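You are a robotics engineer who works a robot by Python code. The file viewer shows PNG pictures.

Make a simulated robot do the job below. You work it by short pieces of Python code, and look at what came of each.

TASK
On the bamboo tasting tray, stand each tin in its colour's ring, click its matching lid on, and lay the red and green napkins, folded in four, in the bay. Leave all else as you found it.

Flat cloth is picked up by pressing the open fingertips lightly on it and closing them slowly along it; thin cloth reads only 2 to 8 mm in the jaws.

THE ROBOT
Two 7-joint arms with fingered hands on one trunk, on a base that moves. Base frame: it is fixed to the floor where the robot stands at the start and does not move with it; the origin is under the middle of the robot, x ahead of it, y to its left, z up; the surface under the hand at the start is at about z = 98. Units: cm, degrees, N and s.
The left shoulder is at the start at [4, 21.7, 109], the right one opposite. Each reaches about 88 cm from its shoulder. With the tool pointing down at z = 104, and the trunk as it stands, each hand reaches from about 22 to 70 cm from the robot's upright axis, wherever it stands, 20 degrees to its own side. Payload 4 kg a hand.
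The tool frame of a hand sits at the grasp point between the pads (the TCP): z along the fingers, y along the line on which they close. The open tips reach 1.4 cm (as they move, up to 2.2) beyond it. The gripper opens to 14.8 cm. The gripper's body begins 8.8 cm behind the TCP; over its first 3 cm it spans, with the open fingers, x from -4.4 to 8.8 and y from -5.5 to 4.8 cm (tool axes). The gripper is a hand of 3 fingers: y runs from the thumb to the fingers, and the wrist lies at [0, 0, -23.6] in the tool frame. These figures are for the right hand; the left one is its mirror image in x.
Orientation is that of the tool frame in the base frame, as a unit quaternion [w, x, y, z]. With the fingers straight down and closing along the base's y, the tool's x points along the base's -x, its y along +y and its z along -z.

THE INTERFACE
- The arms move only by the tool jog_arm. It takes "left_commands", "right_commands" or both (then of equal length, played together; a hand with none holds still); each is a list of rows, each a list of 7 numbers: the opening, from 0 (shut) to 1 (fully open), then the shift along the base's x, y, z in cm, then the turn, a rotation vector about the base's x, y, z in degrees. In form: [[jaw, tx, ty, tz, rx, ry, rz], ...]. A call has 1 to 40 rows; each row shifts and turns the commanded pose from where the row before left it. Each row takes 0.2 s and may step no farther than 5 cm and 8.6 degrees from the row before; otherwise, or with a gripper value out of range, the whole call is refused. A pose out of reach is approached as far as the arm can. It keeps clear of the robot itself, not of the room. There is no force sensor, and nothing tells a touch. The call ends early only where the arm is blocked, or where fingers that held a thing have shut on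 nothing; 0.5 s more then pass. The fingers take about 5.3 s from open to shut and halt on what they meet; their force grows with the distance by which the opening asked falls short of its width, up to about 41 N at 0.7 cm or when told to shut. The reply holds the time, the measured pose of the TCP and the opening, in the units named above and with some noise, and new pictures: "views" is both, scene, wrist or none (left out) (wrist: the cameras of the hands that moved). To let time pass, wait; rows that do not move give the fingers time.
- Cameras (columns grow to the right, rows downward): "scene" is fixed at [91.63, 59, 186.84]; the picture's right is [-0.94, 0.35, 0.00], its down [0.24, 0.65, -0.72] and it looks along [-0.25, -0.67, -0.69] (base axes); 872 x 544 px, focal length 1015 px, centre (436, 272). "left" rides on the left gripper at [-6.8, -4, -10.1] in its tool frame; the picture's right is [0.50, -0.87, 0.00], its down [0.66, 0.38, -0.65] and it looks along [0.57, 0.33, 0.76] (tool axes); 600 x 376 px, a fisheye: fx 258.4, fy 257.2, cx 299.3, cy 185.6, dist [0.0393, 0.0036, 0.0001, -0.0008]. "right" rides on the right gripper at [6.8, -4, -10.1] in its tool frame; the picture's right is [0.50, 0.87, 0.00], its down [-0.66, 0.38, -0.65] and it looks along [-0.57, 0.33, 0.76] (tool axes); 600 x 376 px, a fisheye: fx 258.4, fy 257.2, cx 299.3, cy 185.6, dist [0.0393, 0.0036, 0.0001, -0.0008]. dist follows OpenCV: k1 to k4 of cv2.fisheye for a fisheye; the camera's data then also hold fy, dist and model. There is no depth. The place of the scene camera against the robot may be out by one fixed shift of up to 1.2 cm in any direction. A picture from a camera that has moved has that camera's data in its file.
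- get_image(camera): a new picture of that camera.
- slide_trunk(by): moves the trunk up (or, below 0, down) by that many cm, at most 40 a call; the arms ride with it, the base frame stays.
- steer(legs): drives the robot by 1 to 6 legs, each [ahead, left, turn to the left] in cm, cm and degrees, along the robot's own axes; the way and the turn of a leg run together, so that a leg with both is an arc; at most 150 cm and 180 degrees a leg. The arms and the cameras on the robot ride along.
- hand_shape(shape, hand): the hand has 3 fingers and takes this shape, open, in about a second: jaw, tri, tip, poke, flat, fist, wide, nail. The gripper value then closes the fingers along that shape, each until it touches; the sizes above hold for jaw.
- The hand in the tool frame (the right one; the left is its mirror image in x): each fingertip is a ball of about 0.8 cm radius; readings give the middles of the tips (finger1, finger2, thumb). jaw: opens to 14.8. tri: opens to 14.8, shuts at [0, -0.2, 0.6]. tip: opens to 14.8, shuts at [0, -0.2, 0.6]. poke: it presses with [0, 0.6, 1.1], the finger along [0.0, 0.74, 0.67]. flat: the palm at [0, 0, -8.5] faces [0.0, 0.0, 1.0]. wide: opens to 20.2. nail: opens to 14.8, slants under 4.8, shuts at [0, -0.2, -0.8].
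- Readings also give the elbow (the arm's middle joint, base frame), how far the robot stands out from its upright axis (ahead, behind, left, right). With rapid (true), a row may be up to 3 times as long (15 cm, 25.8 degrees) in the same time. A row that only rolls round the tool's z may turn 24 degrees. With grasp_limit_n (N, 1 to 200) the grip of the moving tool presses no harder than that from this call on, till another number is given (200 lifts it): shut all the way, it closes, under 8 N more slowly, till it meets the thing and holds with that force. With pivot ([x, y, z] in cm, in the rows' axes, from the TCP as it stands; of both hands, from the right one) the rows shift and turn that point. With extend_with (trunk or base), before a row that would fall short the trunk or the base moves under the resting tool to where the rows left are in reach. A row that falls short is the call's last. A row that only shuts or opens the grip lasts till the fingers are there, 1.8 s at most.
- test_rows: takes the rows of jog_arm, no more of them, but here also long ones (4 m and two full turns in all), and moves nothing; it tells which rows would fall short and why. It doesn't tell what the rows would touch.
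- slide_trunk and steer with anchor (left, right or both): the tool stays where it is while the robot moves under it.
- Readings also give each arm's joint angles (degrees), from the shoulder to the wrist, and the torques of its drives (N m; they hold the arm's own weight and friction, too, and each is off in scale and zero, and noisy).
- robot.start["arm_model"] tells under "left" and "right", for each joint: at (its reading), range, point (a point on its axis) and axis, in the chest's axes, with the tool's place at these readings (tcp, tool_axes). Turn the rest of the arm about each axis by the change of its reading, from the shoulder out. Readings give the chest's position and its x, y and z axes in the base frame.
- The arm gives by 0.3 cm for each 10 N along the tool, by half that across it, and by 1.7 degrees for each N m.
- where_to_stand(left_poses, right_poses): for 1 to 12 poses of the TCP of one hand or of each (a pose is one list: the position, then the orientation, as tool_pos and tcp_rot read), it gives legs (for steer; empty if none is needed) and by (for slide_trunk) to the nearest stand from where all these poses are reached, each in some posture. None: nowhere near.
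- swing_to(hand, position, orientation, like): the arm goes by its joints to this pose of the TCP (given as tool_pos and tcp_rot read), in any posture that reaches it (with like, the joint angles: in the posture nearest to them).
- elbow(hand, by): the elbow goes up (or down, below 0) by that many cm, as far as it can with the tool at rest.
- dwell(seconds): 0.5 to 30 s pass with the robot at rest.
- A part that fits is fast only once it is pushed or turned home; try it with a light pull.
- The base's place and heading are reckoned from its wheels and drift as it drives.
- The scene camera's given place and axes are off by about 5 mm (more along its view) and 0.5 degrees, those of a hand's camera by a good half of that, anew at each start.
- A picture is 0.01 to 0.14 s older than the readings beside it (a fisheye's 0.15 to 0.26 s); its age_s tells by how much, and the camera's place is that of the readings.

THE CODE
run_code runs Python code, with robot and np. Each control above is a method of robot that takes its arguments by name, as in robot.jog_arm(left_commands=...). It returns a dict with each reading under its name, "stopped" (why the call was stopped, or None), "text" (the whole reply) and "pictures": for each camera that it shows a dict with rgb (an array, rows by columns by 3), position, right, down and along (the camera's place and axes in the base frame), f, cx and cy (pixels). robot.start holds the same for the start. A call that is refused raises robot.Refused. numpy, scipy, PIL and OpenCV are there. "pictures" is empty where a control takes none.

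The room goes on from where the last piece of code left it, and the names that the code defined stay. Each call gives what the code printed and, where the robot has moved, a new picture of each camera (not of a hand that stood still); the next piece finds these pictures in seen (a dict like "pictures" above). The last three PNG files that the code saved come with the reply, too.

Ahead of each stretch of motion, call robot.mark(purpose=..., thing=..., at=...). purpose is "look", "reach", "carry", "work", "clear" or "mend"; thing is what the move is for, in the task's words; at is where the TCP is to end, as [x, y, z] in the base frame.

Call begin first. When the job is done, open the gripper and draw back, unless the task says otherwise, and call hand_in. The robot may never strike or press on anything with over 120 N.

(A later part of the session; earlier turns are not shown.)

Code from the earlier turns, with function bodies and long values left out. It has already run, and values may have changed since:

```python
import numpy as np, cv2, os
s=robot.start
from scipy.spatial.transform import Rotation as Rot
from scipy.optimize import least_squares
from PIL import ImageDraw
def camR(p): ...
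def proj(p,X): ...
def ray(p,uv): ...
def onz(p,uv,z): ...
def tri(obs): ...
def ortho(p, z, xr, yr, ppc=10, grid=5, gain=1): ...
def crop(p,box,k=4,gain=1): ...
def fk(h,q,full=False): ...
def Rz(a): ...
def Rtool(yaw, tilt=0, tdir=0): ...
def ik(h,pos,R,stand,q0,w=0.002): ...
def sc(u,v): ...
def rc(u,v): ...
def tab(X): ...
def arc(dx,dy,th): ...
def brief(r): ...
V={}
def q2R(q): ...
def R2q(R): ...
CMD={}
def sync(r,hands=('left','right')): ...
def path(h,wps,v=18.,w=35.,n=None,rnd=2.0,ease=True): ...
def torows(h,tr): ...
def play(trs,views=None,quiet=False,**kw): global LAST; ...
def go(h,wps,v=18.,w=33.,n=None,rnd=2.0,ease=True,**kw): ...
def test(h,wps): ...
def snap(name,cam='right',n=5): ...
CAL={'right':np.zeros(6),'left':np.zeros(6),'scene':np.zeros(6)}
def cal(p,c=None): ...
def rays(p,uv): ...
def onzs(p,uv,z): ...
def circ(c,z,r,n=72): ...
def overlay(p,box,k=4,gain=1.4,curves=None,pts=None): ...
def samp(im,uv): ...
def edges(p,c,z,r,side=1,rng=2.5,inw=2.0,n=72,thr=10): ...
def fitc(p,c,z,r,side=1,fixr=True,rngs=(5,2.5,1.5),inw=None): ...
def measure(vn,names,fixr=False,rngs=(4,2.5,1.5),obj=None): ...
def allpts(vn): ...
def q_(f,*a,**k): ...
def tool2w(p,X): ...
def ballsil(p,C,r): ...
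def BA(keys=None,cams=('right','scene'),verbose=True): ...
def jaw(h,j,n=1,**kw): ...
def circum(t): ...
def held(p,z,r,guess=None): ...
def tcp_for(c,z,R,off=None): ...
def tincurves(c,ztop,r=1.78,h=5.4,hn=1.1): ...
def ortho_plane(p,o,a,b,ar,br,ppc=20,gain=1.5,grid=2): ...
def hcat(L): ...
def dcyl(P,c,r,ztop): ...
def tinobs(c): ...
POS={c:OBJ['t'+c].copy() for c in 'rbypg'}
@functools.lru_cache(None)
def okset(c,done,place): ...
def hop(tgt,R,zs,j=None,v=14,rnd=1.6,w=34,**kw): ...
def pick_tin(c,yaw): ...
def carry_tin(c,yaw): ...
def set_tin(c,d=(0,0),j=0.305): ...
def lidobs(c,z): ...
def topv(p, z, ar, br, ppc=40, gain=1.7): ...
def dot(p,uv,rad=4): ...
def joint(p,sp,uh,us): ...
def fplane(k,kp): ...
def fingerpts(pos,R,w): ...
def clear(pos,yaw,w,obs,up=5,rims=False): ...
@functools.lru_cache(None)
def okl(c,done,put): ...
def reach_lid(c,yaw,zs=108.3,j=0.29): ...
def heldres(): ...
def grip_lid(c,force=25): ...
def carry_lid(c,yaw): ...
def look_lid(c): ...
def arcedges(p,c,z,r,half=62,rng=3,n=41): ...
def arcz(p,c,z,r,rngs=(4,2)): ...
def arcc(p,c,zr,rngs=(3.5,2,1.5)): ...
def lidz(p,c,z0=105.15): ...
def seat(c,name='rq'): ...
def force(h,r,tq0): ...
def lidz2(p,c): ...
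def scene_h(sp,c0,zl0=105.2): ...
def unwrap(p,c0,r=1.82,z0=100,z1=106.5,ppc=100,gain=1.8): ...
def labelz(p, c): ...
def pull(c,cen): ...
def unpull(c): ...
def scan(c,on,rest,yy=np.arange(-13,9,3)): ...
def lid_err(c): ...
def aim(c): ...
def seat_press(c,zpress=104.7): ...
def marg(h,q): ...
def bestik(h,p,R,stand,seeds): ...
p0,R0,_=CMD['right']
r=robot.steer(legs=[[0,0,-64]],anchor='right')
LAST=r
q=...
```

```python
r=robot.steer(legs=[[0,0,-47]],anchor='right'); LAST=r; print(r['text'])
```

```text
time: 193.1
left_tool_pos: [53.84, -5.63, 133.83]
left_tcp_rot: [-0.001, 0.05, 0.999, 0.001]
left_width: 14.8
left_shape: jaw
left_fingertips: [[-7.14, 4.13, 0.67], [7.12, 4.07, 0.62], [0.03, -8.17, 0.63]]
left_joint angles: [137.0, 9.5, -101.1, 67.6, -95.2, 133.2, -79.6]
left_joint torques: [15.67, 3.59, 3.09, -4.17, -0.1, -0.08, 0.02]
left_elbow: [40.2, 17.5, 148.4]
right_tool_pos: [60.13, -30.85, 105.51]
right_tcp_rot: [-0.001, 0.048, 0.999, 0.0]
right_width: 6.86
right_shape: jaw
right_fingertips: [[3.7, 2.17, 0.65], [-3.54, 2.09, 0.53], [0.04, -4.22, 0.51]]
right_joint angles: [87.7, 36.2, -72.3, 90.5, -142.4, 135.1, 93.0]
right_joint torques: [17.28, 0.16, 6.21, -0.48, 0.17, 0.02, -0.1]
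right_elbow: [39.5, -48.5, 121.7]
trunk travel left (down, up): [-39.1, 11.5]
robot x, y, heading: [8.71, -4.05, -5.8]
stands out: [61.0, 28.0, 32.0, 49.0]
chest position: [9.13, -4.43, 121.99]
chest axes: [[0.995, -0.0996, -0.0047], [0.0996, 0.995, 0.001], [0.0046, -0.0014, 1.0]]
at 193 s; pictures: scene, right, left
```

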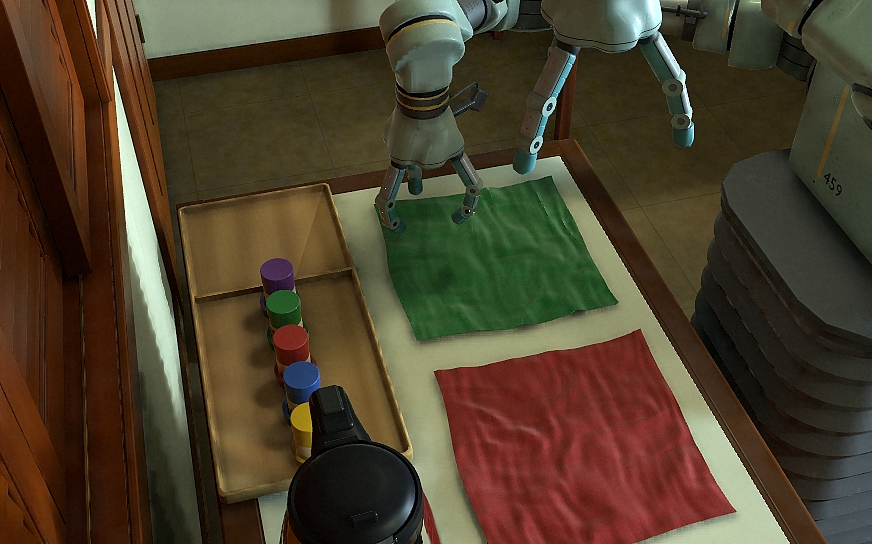

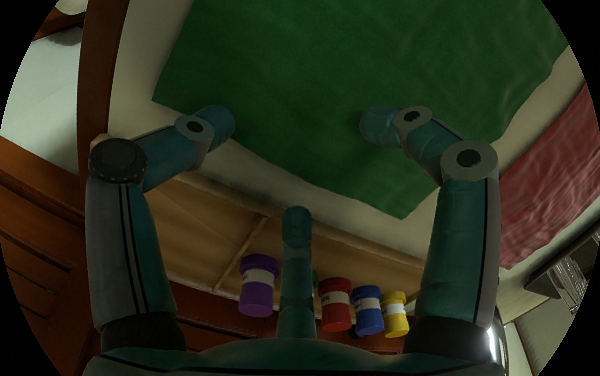

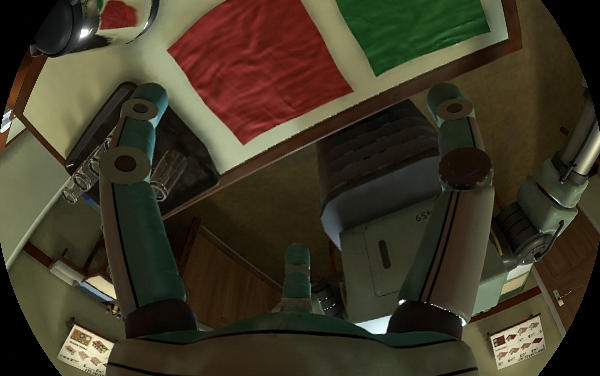

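```python
sync(r); CMD['right'][2]=0.47; CMD['left'][2]=1.0
snap('r22');snap('s22','scene');snap('l22','left')
def corner(p,uv,w=4):
    g=cv2.cvtColor(p['rgb'],cv2.COLOR_RGB2GRAY).astype(np.float32)
    return cv2.cornerSubPix(g,np.array([[uv]],np.float32),(w,w),(-1,-1),(3,50,0.01))[0,0].astype(float)
A=[];B=[]
for ua,ub in (((151,97),(152,99)),((400,217),(403,220))):
    a=onz(cal(V['r21']),corner(V['r21'],ua),98.5); b=onz(cal(V['r22']),corner(V['r22'],ub),98.5); A.append(a[:2]);B.append(b[:2]); print(a,b)
d0=V['r22']['tp'][:2]-V['r21']['tp'][:2]
for c in 'prby':
    a=fitc(V['r21'],POS[c],105.14,1.85,rngs=(5,3,1.5)); 
    g=(Rz(1.45)@np.r_[a[0]-[8.7,-4.2],0])[:2]+[8.7,-4.2]
    b=fitc(V['r22'],g,105.14,1.85,rngs=(5,3,1.5)); print(c,POS[c],a[0],b[0],len(a[2]),len(b[2])); A.append(a[0]);B.append(b[0])
A=np.array(A);B=np.array(B)
f=lambda x:((np.c_[A,np.zeros(len(A))]@Rz(x[0]).T)[:,:2]+x[1:]-B).ravel()
x=least_squares(f,[0,0,0]); print(x.x,x.fun); XF=x.x
def xf(P): 
    P=np.array(P,float); Q=np.r_[P[:2],0]@Rz(XF[0]).T; return np.r_[Q[:2]+XF[1:],P[2:]]
So=cal(V['s22']); Rn=camR(So)@Rz(XF[0]).T; pn=xf(So['position']); Rr0=camR(V['s22']); u,_,vt=np.linalg.svd(Rr0); Rr0=u@vt
CAL_OLD=dict(CAL); CAL['scene']=np.r_[Rr0@(pn-V['s22']['position']),Rot.from_matrix((Rn@Rr0.T).T).as_rotvec(degrees=True)]
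print(CAL['scene'],cal(V['s22'])['position'],pn)
POSN={c:xf(POS[c]) for c in POS}; print(POSN)
CORN={'gNR':(551.5,176.5),'gFR':(374,204),'gFL':(417,341),'gNL':(619,305),'rNR':(640.5,329),'rNL':(736.5,511.5),'rFR':(434,371)}
for nm,uv in CORN.items(): print(nm,corner(V['s21'],uv),onz(cal(V['s22']),corner(V['s21'],uv),98.5))
ortho(cal(V['s21']),98.5,(30,72),(-50,20),16,gain=1.3).save('a.png')
ortho(cal(V['l22']),98.5,(30,72),(-50,20),16,gain=1.5).save('b.png')
```

```text
[ 62.49 -42.82  98.5 ] [ 63.59 -41.57  98.5 ]
[ 66.05 -17.63  98.5 ] [ 66.52 -16.    98.5 ]
p [ 78.77 -29.16] [ 78.46 -28.84] [ 79.61 -26.94] 65 46
r [ 80.18 -18.46] [ 79.84 -18.21] [ 80.74 -16.07] 64 47
b [ 80.76 -12.95] [ 80.36 -12.76] [ 81.12 -10.52] 43 39
y [81.48 -7.4 ] [81.08 -7.25] [81.73 -4.9 ] 48 47
[1.4  0.34 0.08] [ 0.27  0.37  0.29  0.08 -0.12  0.11 -0.14 -0.1  -0.14 -0.19 -0.16 -0.28]
[-1.    0.31  1.01 -0.02  0.18  0.23] [ 92.38  58.17 185.92] [ 92.38  58.17 185.92]
{'r': array([ 80.95, -16.41]), 'b': array([ 81.39, -10.89]), 'y': array([81.98, -5.32]), 'p': array([ 79.8 , -27.14]), 'g': array([ 80.44, -21.59])}
gNR [550.59 174.9 ] [ 38.81 -38.96  98.5 ]
gFR [373.42 203.76] [ 63.53 -41.77  98.5 ]
gFL [416.51 339.98] [ 66.5  -16.74  98.5 ]
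gNL [618.48 301.97] [ 41.68 -13.92  98.5 ]
rNR [639.7  328.17] [41.39 -9.22 98.5 ]
rNL [736.4  510.81] [44.51 16.12 98.5 ]
rFR [433.47 371.01] [ 66.32 -11.64  98.5 ]
at 193 s; pictures: a.png, b.png
```

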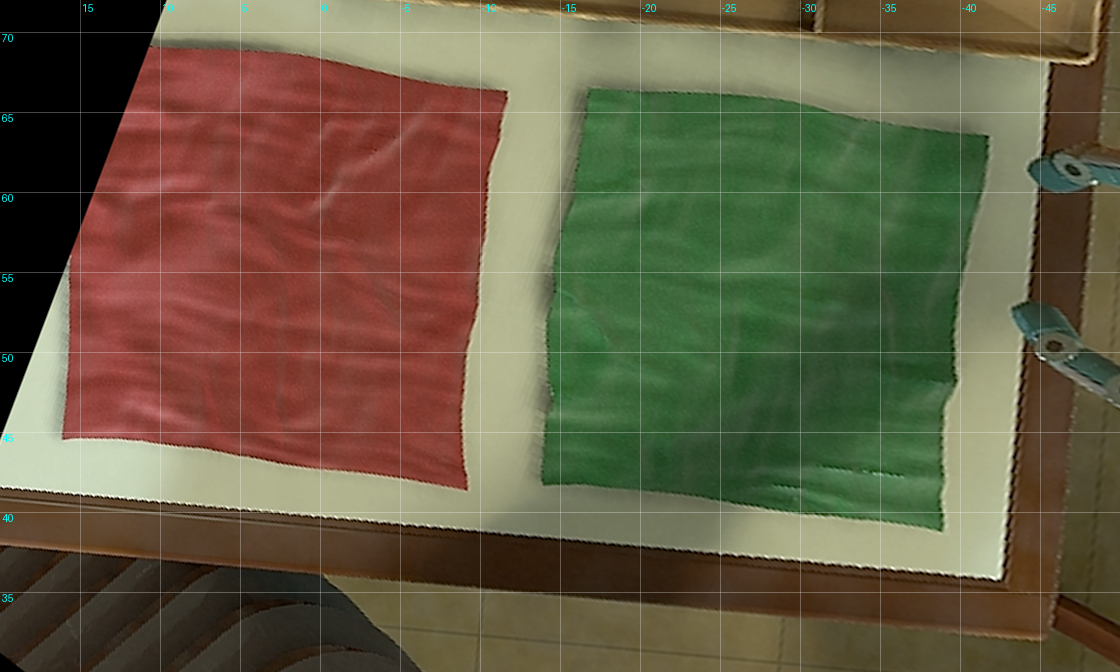

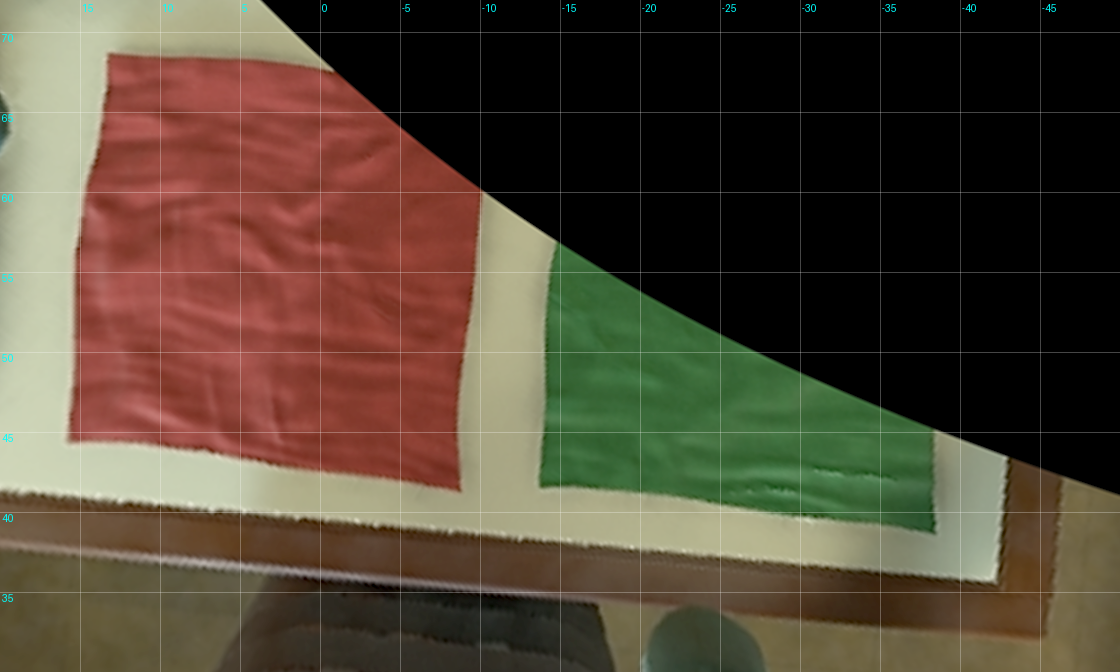

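```python
def go2(wl,wr,v=14.,w=33.,n=None,rnd=2.0,ease=True,**kw):
    if n is None: n=max(len(path('left',wl,v,w,None,rnd)),len(path('right',wr,v,w,None,rnd)))
    return play({'left':path('left',wl,v,w,n,rnd,ease),'right':path('right',wr,v,w,n,rnd,ease)},**kw)
NA=-6.6; nx=Rz(NA)@np.array([1.,0,0]); ny=Rz(NA)@np.array([0,1.,0])
Er=np.array([51.2,-39.8,0]); El=np.array([54.05,-14.6,0])
W0=6.2; r0=W0/2+0.8; EIN=2.3
Pr=Er+EIN*ny; Pl=El-EIN*ny
RR=Rtool(NA); RL=Rtool(NA+60)
Z=np.array([0,0,1.])
robot.mark(purpose='reach',thing='green napkin',at=list(Pr-r0/2*ny+99.8*Z))
test('left',[(Pl+r0/2*ny+100*Z,RL)])
go2([(Pl+r0/2*ny+102.5*Z,RL,W0/14.8+0.008)],[(Pr-r0/2*ny+102.5*Z,RR,W0/14.8+0.008)],v=13)
snap('r23');snap('l23','left');snap('s23','scene')
def view3(tag,z=98.5,xr=(34,72),yr=(-48,-6),ppc=13,marks=()):
    L=[]
    for k in 'rsl':
        I=ortho(cal(V[k+tag]),z,xr,yr,ppc,gain=1.6);D=ImageDraw.Draw(I)
        for m in marks: u,v=(yr[1]-m[1])*ppc,(xr[1]-m[0])*ppc; D.ellipse([u-3,v-3,u+3,v+3],fill=(255,0,255))
        L.append(I)
    return hcat(L)
def tipsw(h): return np.array(LAST[h+'_tool_pos'])+np.array(LAST[h+'_fingertips'])@q2R(LAST[h+'_tcp_rot']).T
print(tipsw('left'),tipsw('right'))
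view3('23',marks=list(tipsw('left'))+list(tipsw('right'))).save('a.png')
```

```text
every row is in reach
left fingertips at the last pose, as now bent (base frame): [[54.8, -6.6, 99.5], [46.3, -18.0, 99.5], [60.4, -19.7, 99.5]]
t 197.8 left pos [53.83, -14.84, 102.55] err [-0.18  0.11  0.05] rot [-0.    0.26 -0.17] w 6.26 q [ 100    4  -96   90 -112  103   22] tq [19.69, 2.61, 4.87, -0.46, -0.1, 0.02, 0.01]
t 197.8 right pos [51.19, -39.45, 102.51] err [-0.05  0.    0.01] rot [0.12 0.11 0.06] w 6.44 q [  80   56  -68  110 -139  132   95] tq [13.64, 1.61, 6.1, -0.45, 0.15, 0.06, -0.11]
[[ 54.29 -10.94 102.  ]
 [ 50.29 -16.44 102.01]
 [ 57.04 -17.23 102.  ]] [[ 48.04 -37.08 101.92]
 [ 54.85 -37.91 101.95]
 [ 50.69 -43.48 101.84]]
at 198 s; pictures: scene, right, left, a.png
```

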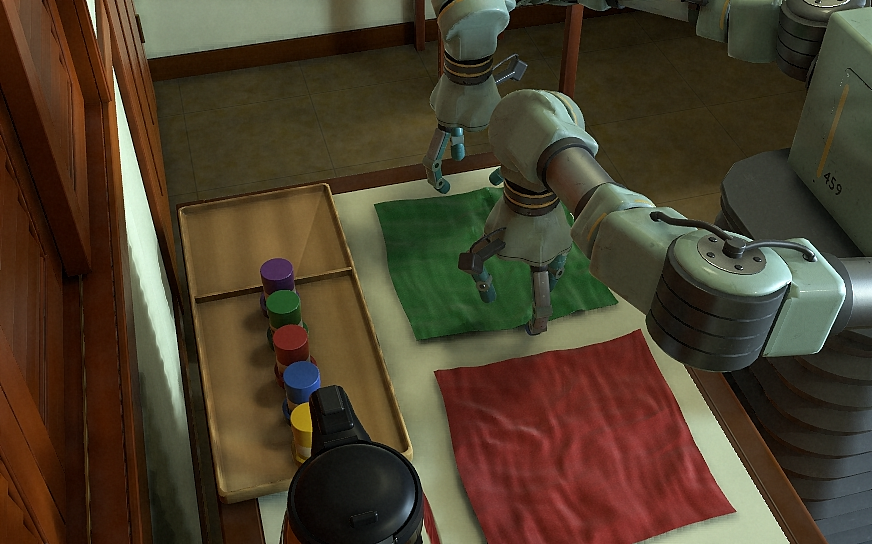

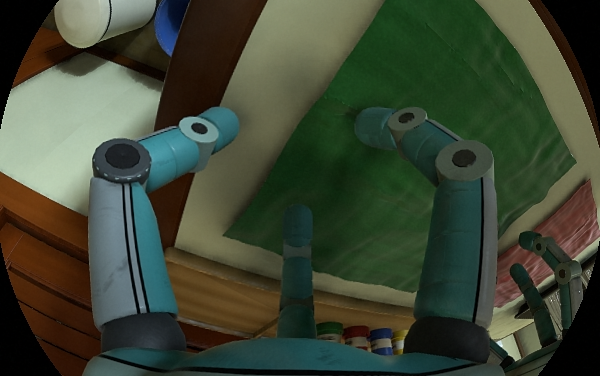

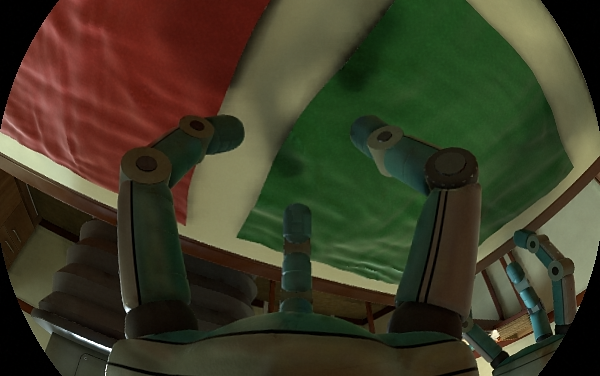

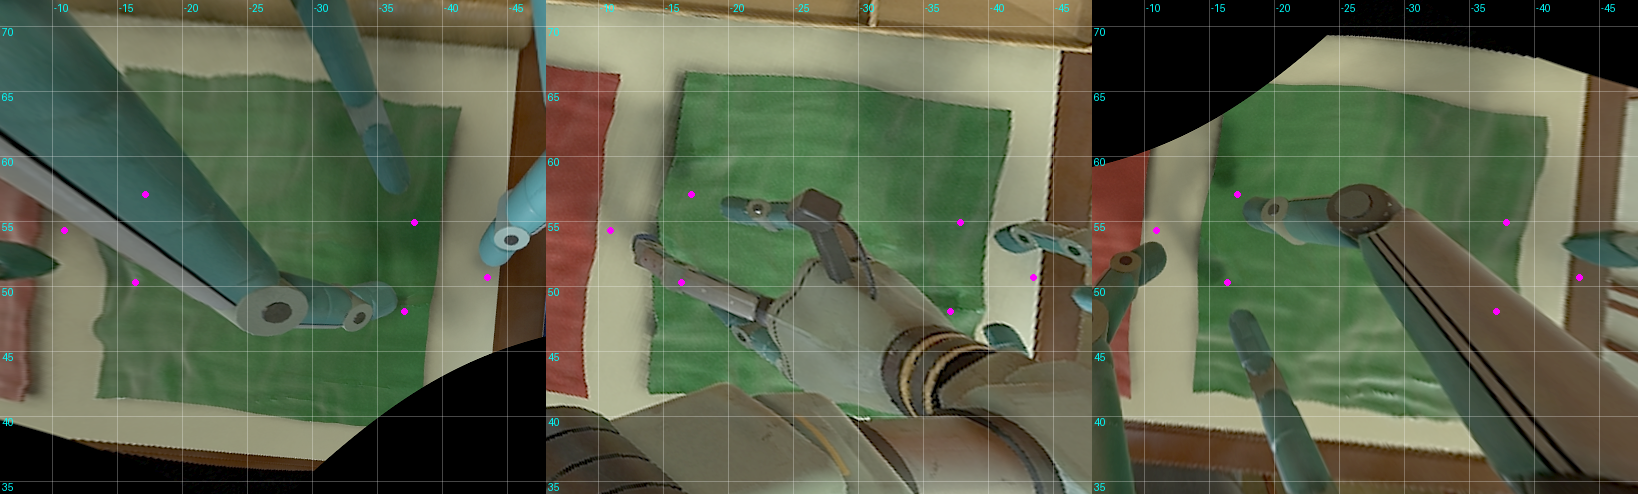

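```python
CMD['left'][0]=CMD['left'][0]+np.array([-0.18,0.11,0.05])
TQ={h:np.array(LAST[h+'_joint torques']) for h in ('left','right')}
def both(z,n=None,v=4):
    go2([(Pl+r0/2*ny+z*Z,)],[(Pr-r0/2*ny+z*Z,)],v=v,n=n); print('force',[round(force(h,LAST,TQ[h])[0],1) for h in ('left','right')])
both(100.1)
for z in (99.8,99.5):
    e=[LAST[h+'_tool_pos'][2]-CMD[h][0][2] for h in ('left','right')]
    if min(e)>0.1: break
    both(z,n=1)
snap('r24');snap('l24','left');snap('s24','scene')
hcat([crop(V['r24'],(180,60,450,260),3,1.7),crop(V['l24'],(150,60,420,260),3,1.7)]).save('a.png')
```

```text
t 199.1 left pos [54.02, -14.88, 100.09] err [ 0.01  0.07 -0.01] rot [-0.    0.26 -0.17] w 6.26 q [  98    4  -97   90 -114  101   23] tq [18.85, 2.29, 4.8, -0.54, -0.18, -0.12, 0.05]
t 199.1 right pos [51.21, -39.46, 100.09] err [-0.03 -0.01 -0.01] rot [0.01 0.11 0.06] w 6.44 q [  77   56  -68  110 -140  129   97] tq [13.01, 3.49, 6.54, 0.16, 0.13, -0.02, -0.05]
force [np.float64(1.4), np.float64(0.3)]
t 199.9 left pos [54.0, -14.91, 99.82] err [-0.01  0.04  0.02] rot [-0.    0.26 -0.17] w 6.26 q [  97    4  -97   90 -114  101   23] tq [18.77, 2.35, 4.72, -0.27, -0.22, -0.1, 0.04]
t 199.9 right pos [51.24, -39.43, 99.79] err [-0.    0.02 -0.01] rot [0.01 0.11 0.06] w 6.44 q [  76   56  -68  110 -140  129   97] tq [13.0, 3.0, 6.57, 0.12, 0.14, -0.03, -0.04]
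force [np.float64(1.7), np.float64(0.3)]
t 200.5 left pos [54.04, -14.89, 99.59] err [0.03 0.06 0.09] rot [-0.    0.26 -0.17] w 6.26 q [  97    4  -97   90 -114  100   23] tq [18.82, 1.06, 4.87, -0.43, -0.16, -0.07, 0.02]
t 200.5 right pos [51.22, -39.48, 99.55] err [-0.02 -0.03  0.05] rot [0.12 0.11 0.06] w 6.44 q [  76   56  -68  110 -140  129   97] tq [12.53, 3.63, 6.28, 0.11, 0.12, -0.04, -0.06]
force [np.float64(1.5), np.float64(1.3)]
at 201 s; pictures: scene, right, left, a.png
```

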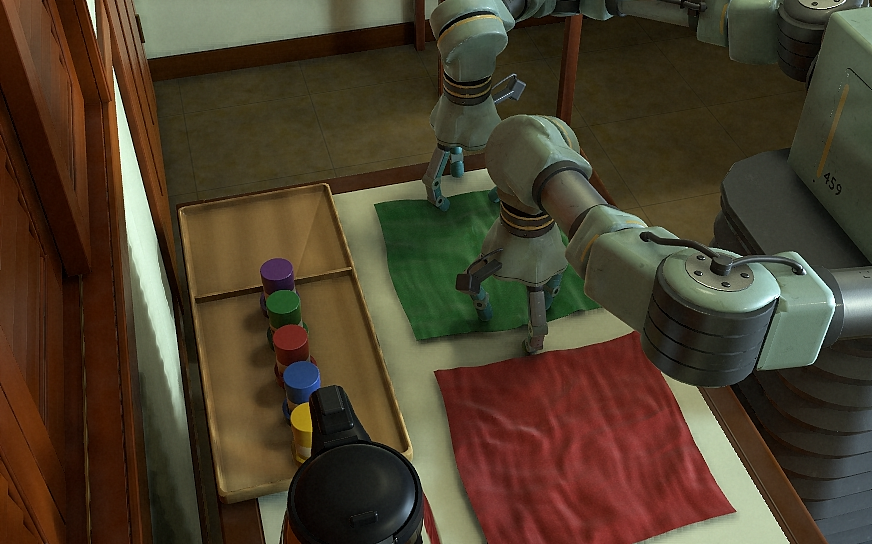

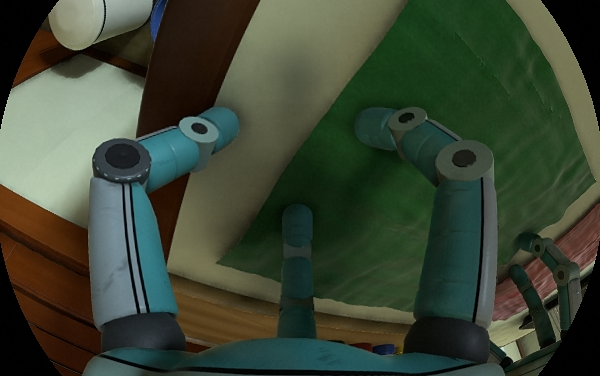

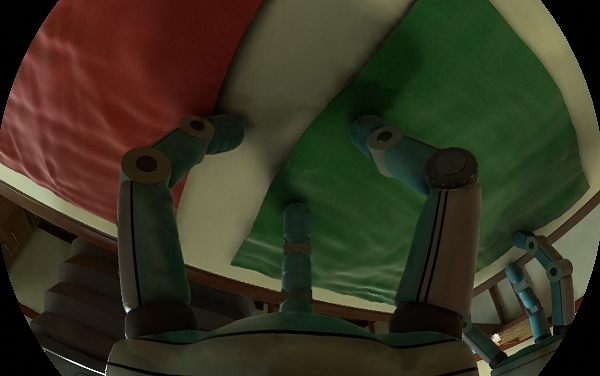

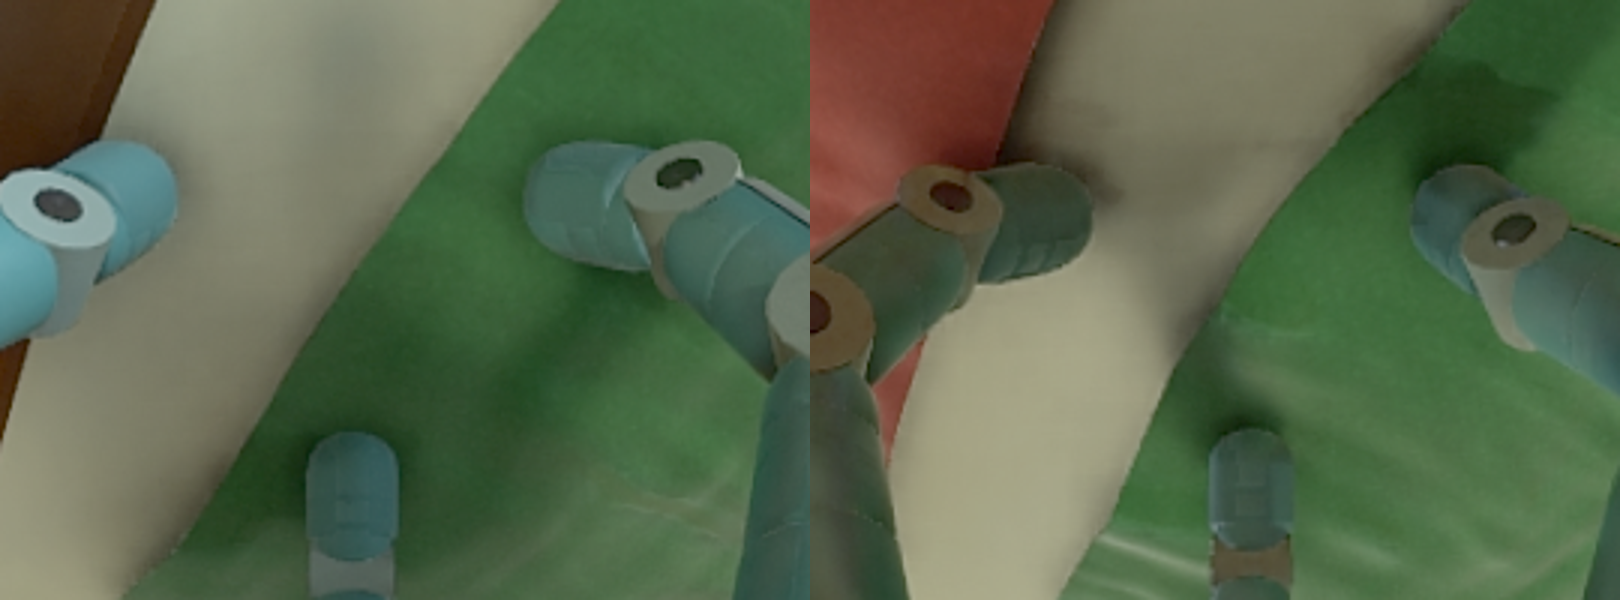

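```python
both(99.25,n=2); print(LAST['left_fingertips'],LAST['right_fingertips'])
snap('r24');snap('l24','left');snap('s24','scene')
hcat([crop(V['r24'],(180,60,450,260),3,1.7),crop(V['l24'],(150,60,420,260),3,1.7)]).save('a.png')
```

```text
t 201.5 left pos [53.96, -14.9, 99.51] err [-0.05  0.05  0.26] rot [-0.15  0.31 -0.06] w 6.3 q [  97    4  -97   90 -114  100   23] tq [17.44, 0.22, 3.6, -0.68, -0.18, -0.14, 0.02]
t 201.5 right pos [51.27, -39.41, 99.54] err [0.03 0.04 0.29] rot [ 0.22 -0.24  0.06] w 6.33 q [  76   56  -67  110 -140  128   97] tq [10.86, 3.38, 4.7, 0.0, 0.21, 0.12, -0.11]
force [np.float64(5.2), np.float64(5.8)]
[[-3.36, 2.01, 0.58], [3.4, 1.88, 0.56], [-0.01, -4.0, 0.54]] [[3.34, 1.87, 0.61], [-3.33, 2.0, 0.55], [0.04, -4.06, 0.66]]
at 201 s; pictures: scene, a.png
```

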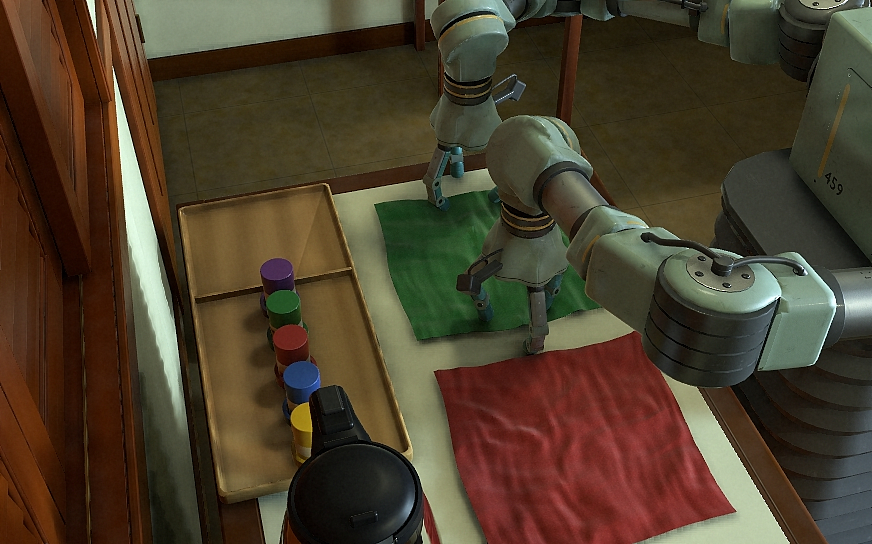

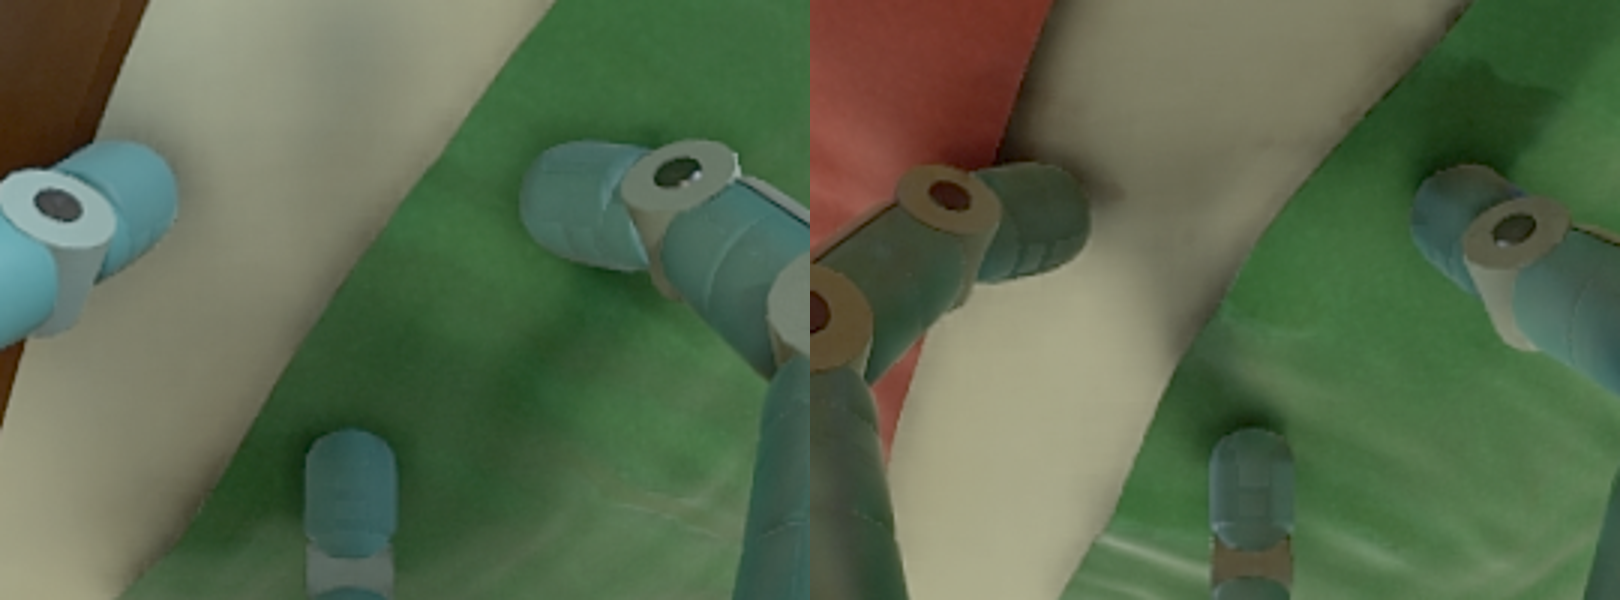

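```python
def closing(P,sgn,R,w0,w1,z,n):
    ws=np.linspace(w0,w1,n+1)[1:]
    return [(P+sgn*(w/2+0.8)/2*ny+z*Z,R,w/14.8) for w in ws]
robot.mark(purpose='work',thing='green napkin',at=list(Pr-0.4*ny+99.5*Z))
play({'left':closing(Pl,1,RL,6.3,2.8,99.3,9),'right':closing(Pr,-1,RR,6.3,2.8,99.3,9)},grasp_limit_n=200)
snap('r25');snap('l25','left');snap('s25','scene')
hcat([crop(V['r25'],(180,60,450,260),3,1.7),crop(V['l25'],(150,60,420,260),3,1.7)]).save('a.png')
```

```text
t 204.1 left pos [53.93, -15.76, 99.34] err [0.02 0.03 0.04] rot [-0.    0.26 -0.17] w 2.62 q [  97    3  -97   89 -114  100   23] tq [18.74, 1.08, 4.95, -0.22, -0.21, -0.1, 0.02]
t 204.1 right pos [51.36, -38.58, 99.46] err [0.02 0.03 0.16] rot [ 0.11 -0.01  0.06] w 2.55 q [  76   55  -68  110 -141  129   98] tq [12.43, 2.44, 5.16, -0.09, 0.08, 0.17, -0.11]
at 205 s; pictures: scene, right, left, a.png
```

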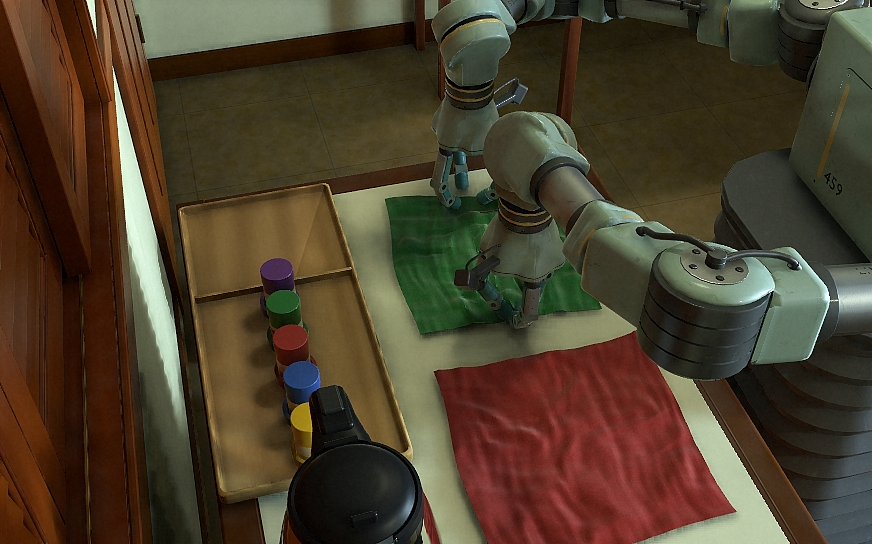

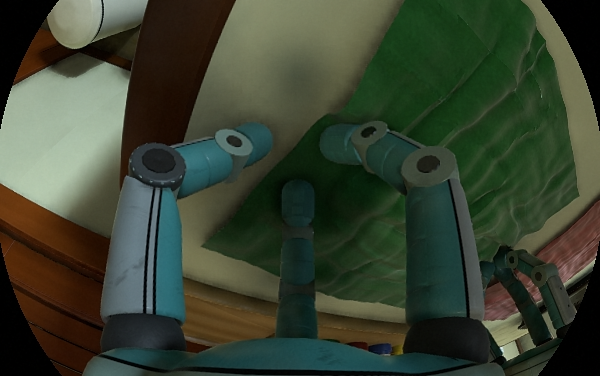

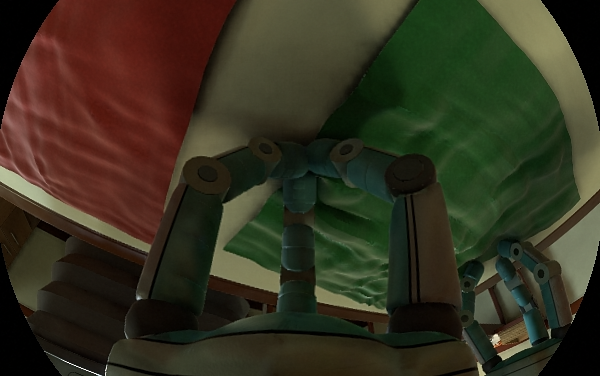

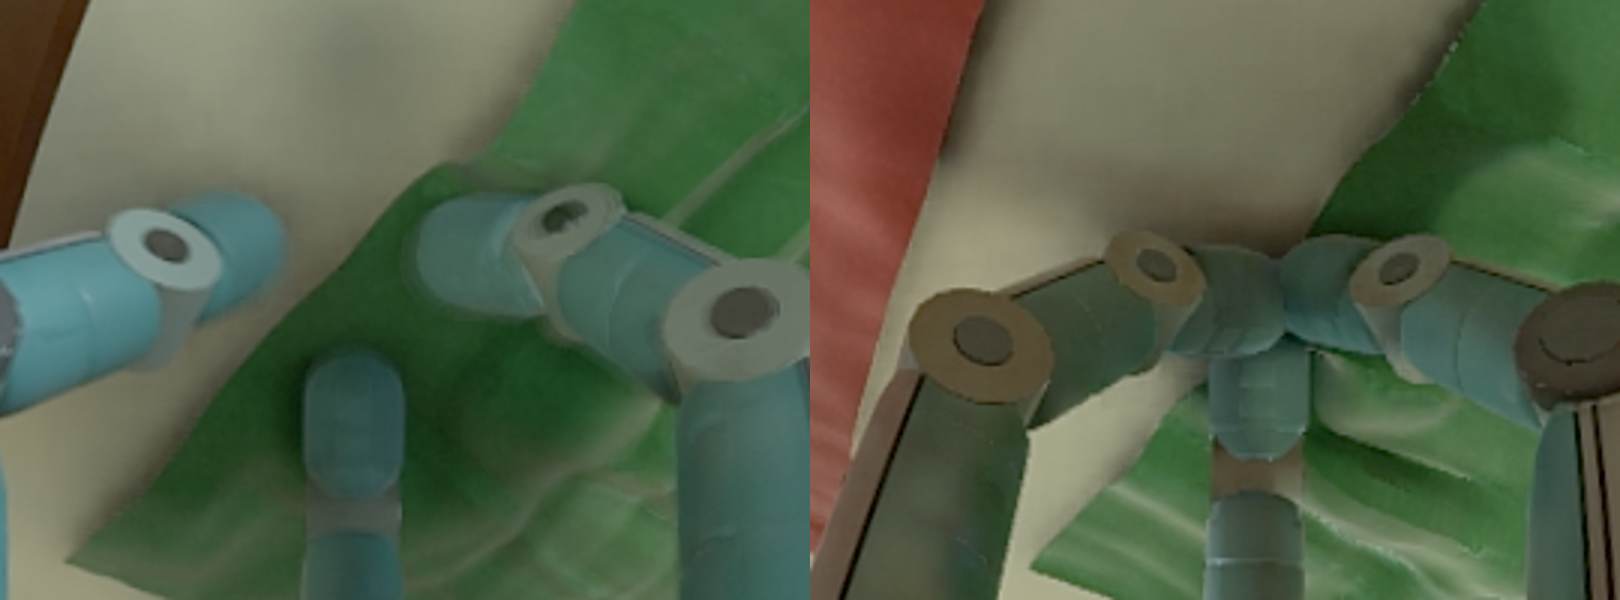

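```python
snap('r25');snap('l25','left');snap('s25','scene')
hcat([crop(V['r25'],(220,90,400,240),5,2),crop(V['l25'],(220,90,400,240),5,2)]).save('a.png')
crop(V['s25'],(370,160,620,360),5,1.6).save('b.png')
crop(V['r25'],(420,200,600,340),6,2).save('c.png')
```

```text
at 205 s; pictures: a.png, b.png, c.png
```

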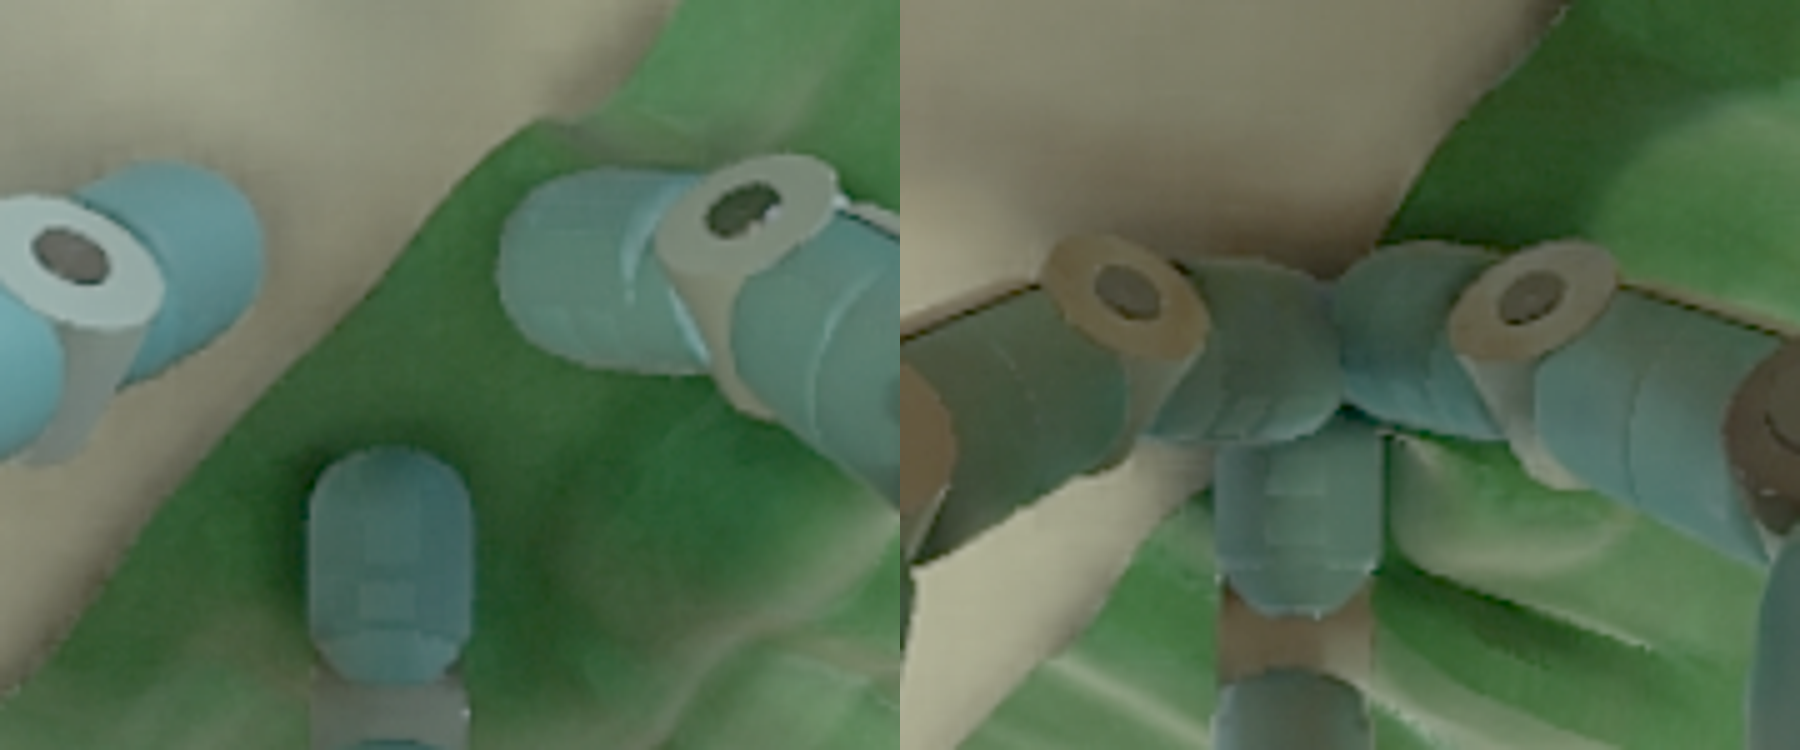

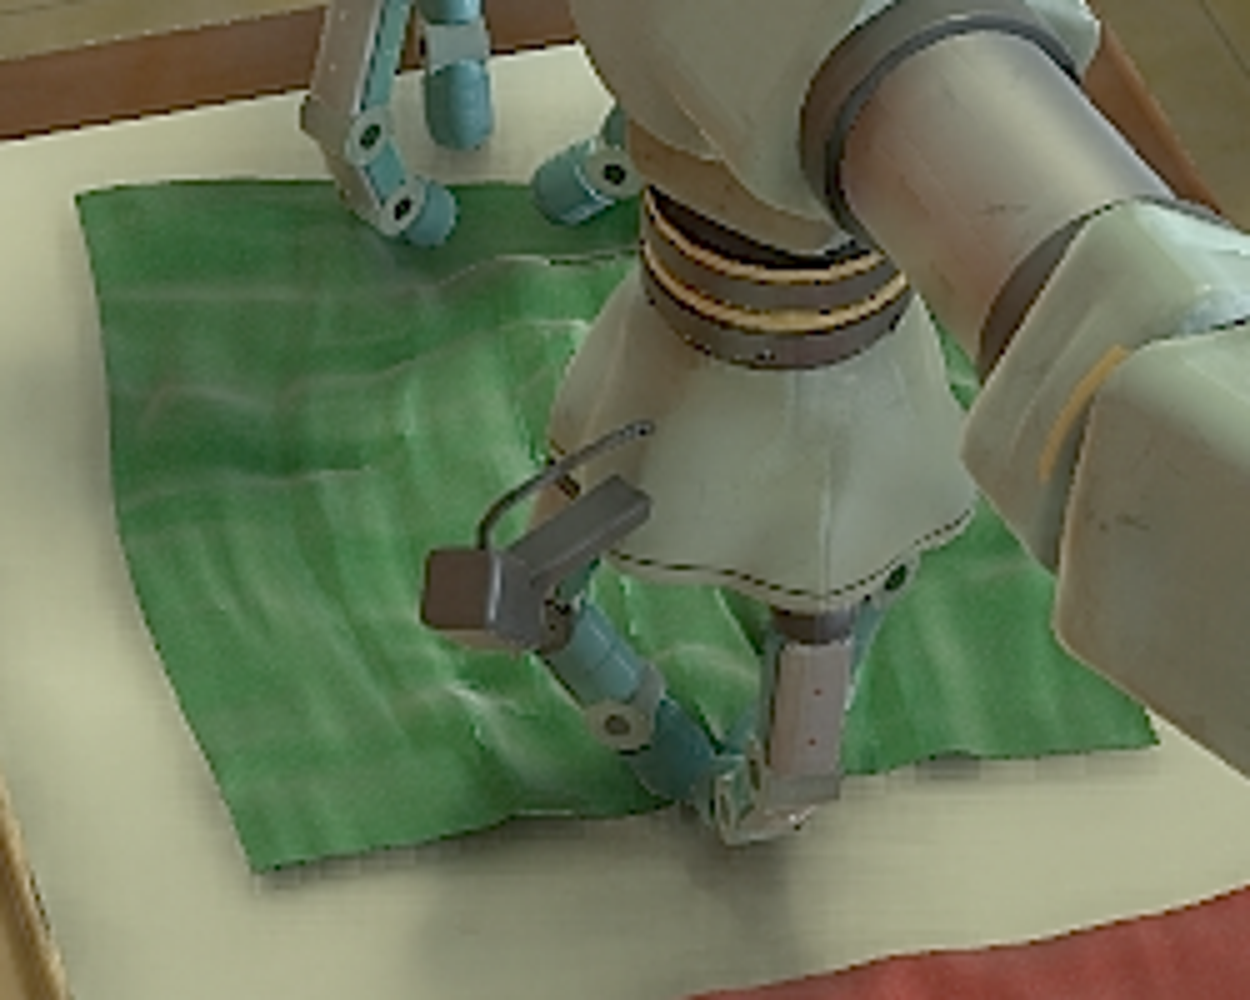

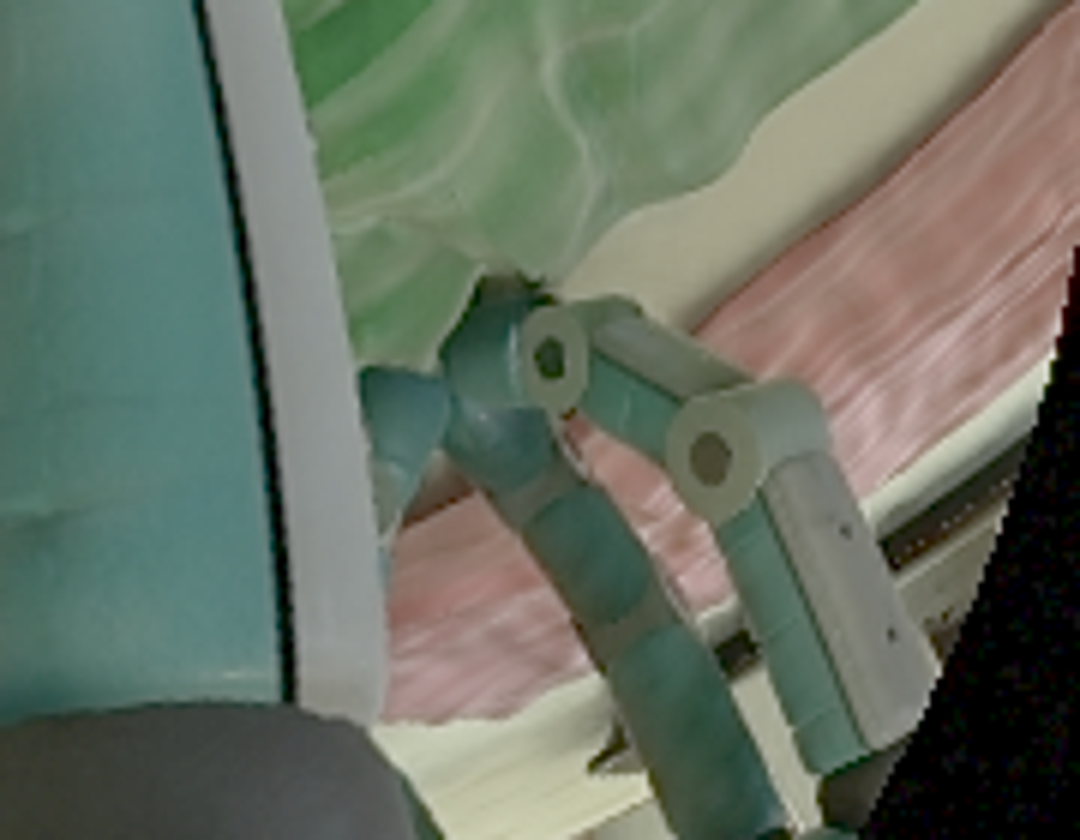

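```python
trR=closing(Pr,-1,RR,2.8,0.0,99.3,7); pl=CMD['left']
play({'left':[(pl[0],pl[1],0.0)]*7,'right':trR})
print(LAST['left_fingertips'],LAST['right_fingertips'])
snap('r26');snap('l26','left');snap('s26','scene')
hcat([crop(V['r26'],(220,90,400,240),5,2),crop(V['l26'],(220,90,400,240),5,2)]).save('a.png')
```

```text
t 206.7 left pos [53.93, -15.79, 99.34] err [0.02 0.   0.04] rot [-0.    0.26 -0.17] w 1.01 q [  97    3  -97   89 -114  100   23] tq [19.27, 0.89, 4.79, -0.72, -0.16, -0.07, 0.03]
t 206.7 right pos [51.41, -37.91, 99.28] err [-0.01  0.   -0.02] rot [0.01 0.11 0.06] w 1.57 q [  76   54  -68  111 -141  129   99] tq [13.89, 2.45, 5.78, -0.42, 0.14, 0.06, -0.12]
[[-0.38, -0.17, 0.29], [0.43, 0.27, 0.31], [0.02, -1.0, 0.18]] [[0.21, 0.2, -0.05], [-0.65, -0.18, -0.1], [0.03, -0.87, 0.18]]
at 207 s; pictures: scene, right, a.png
```

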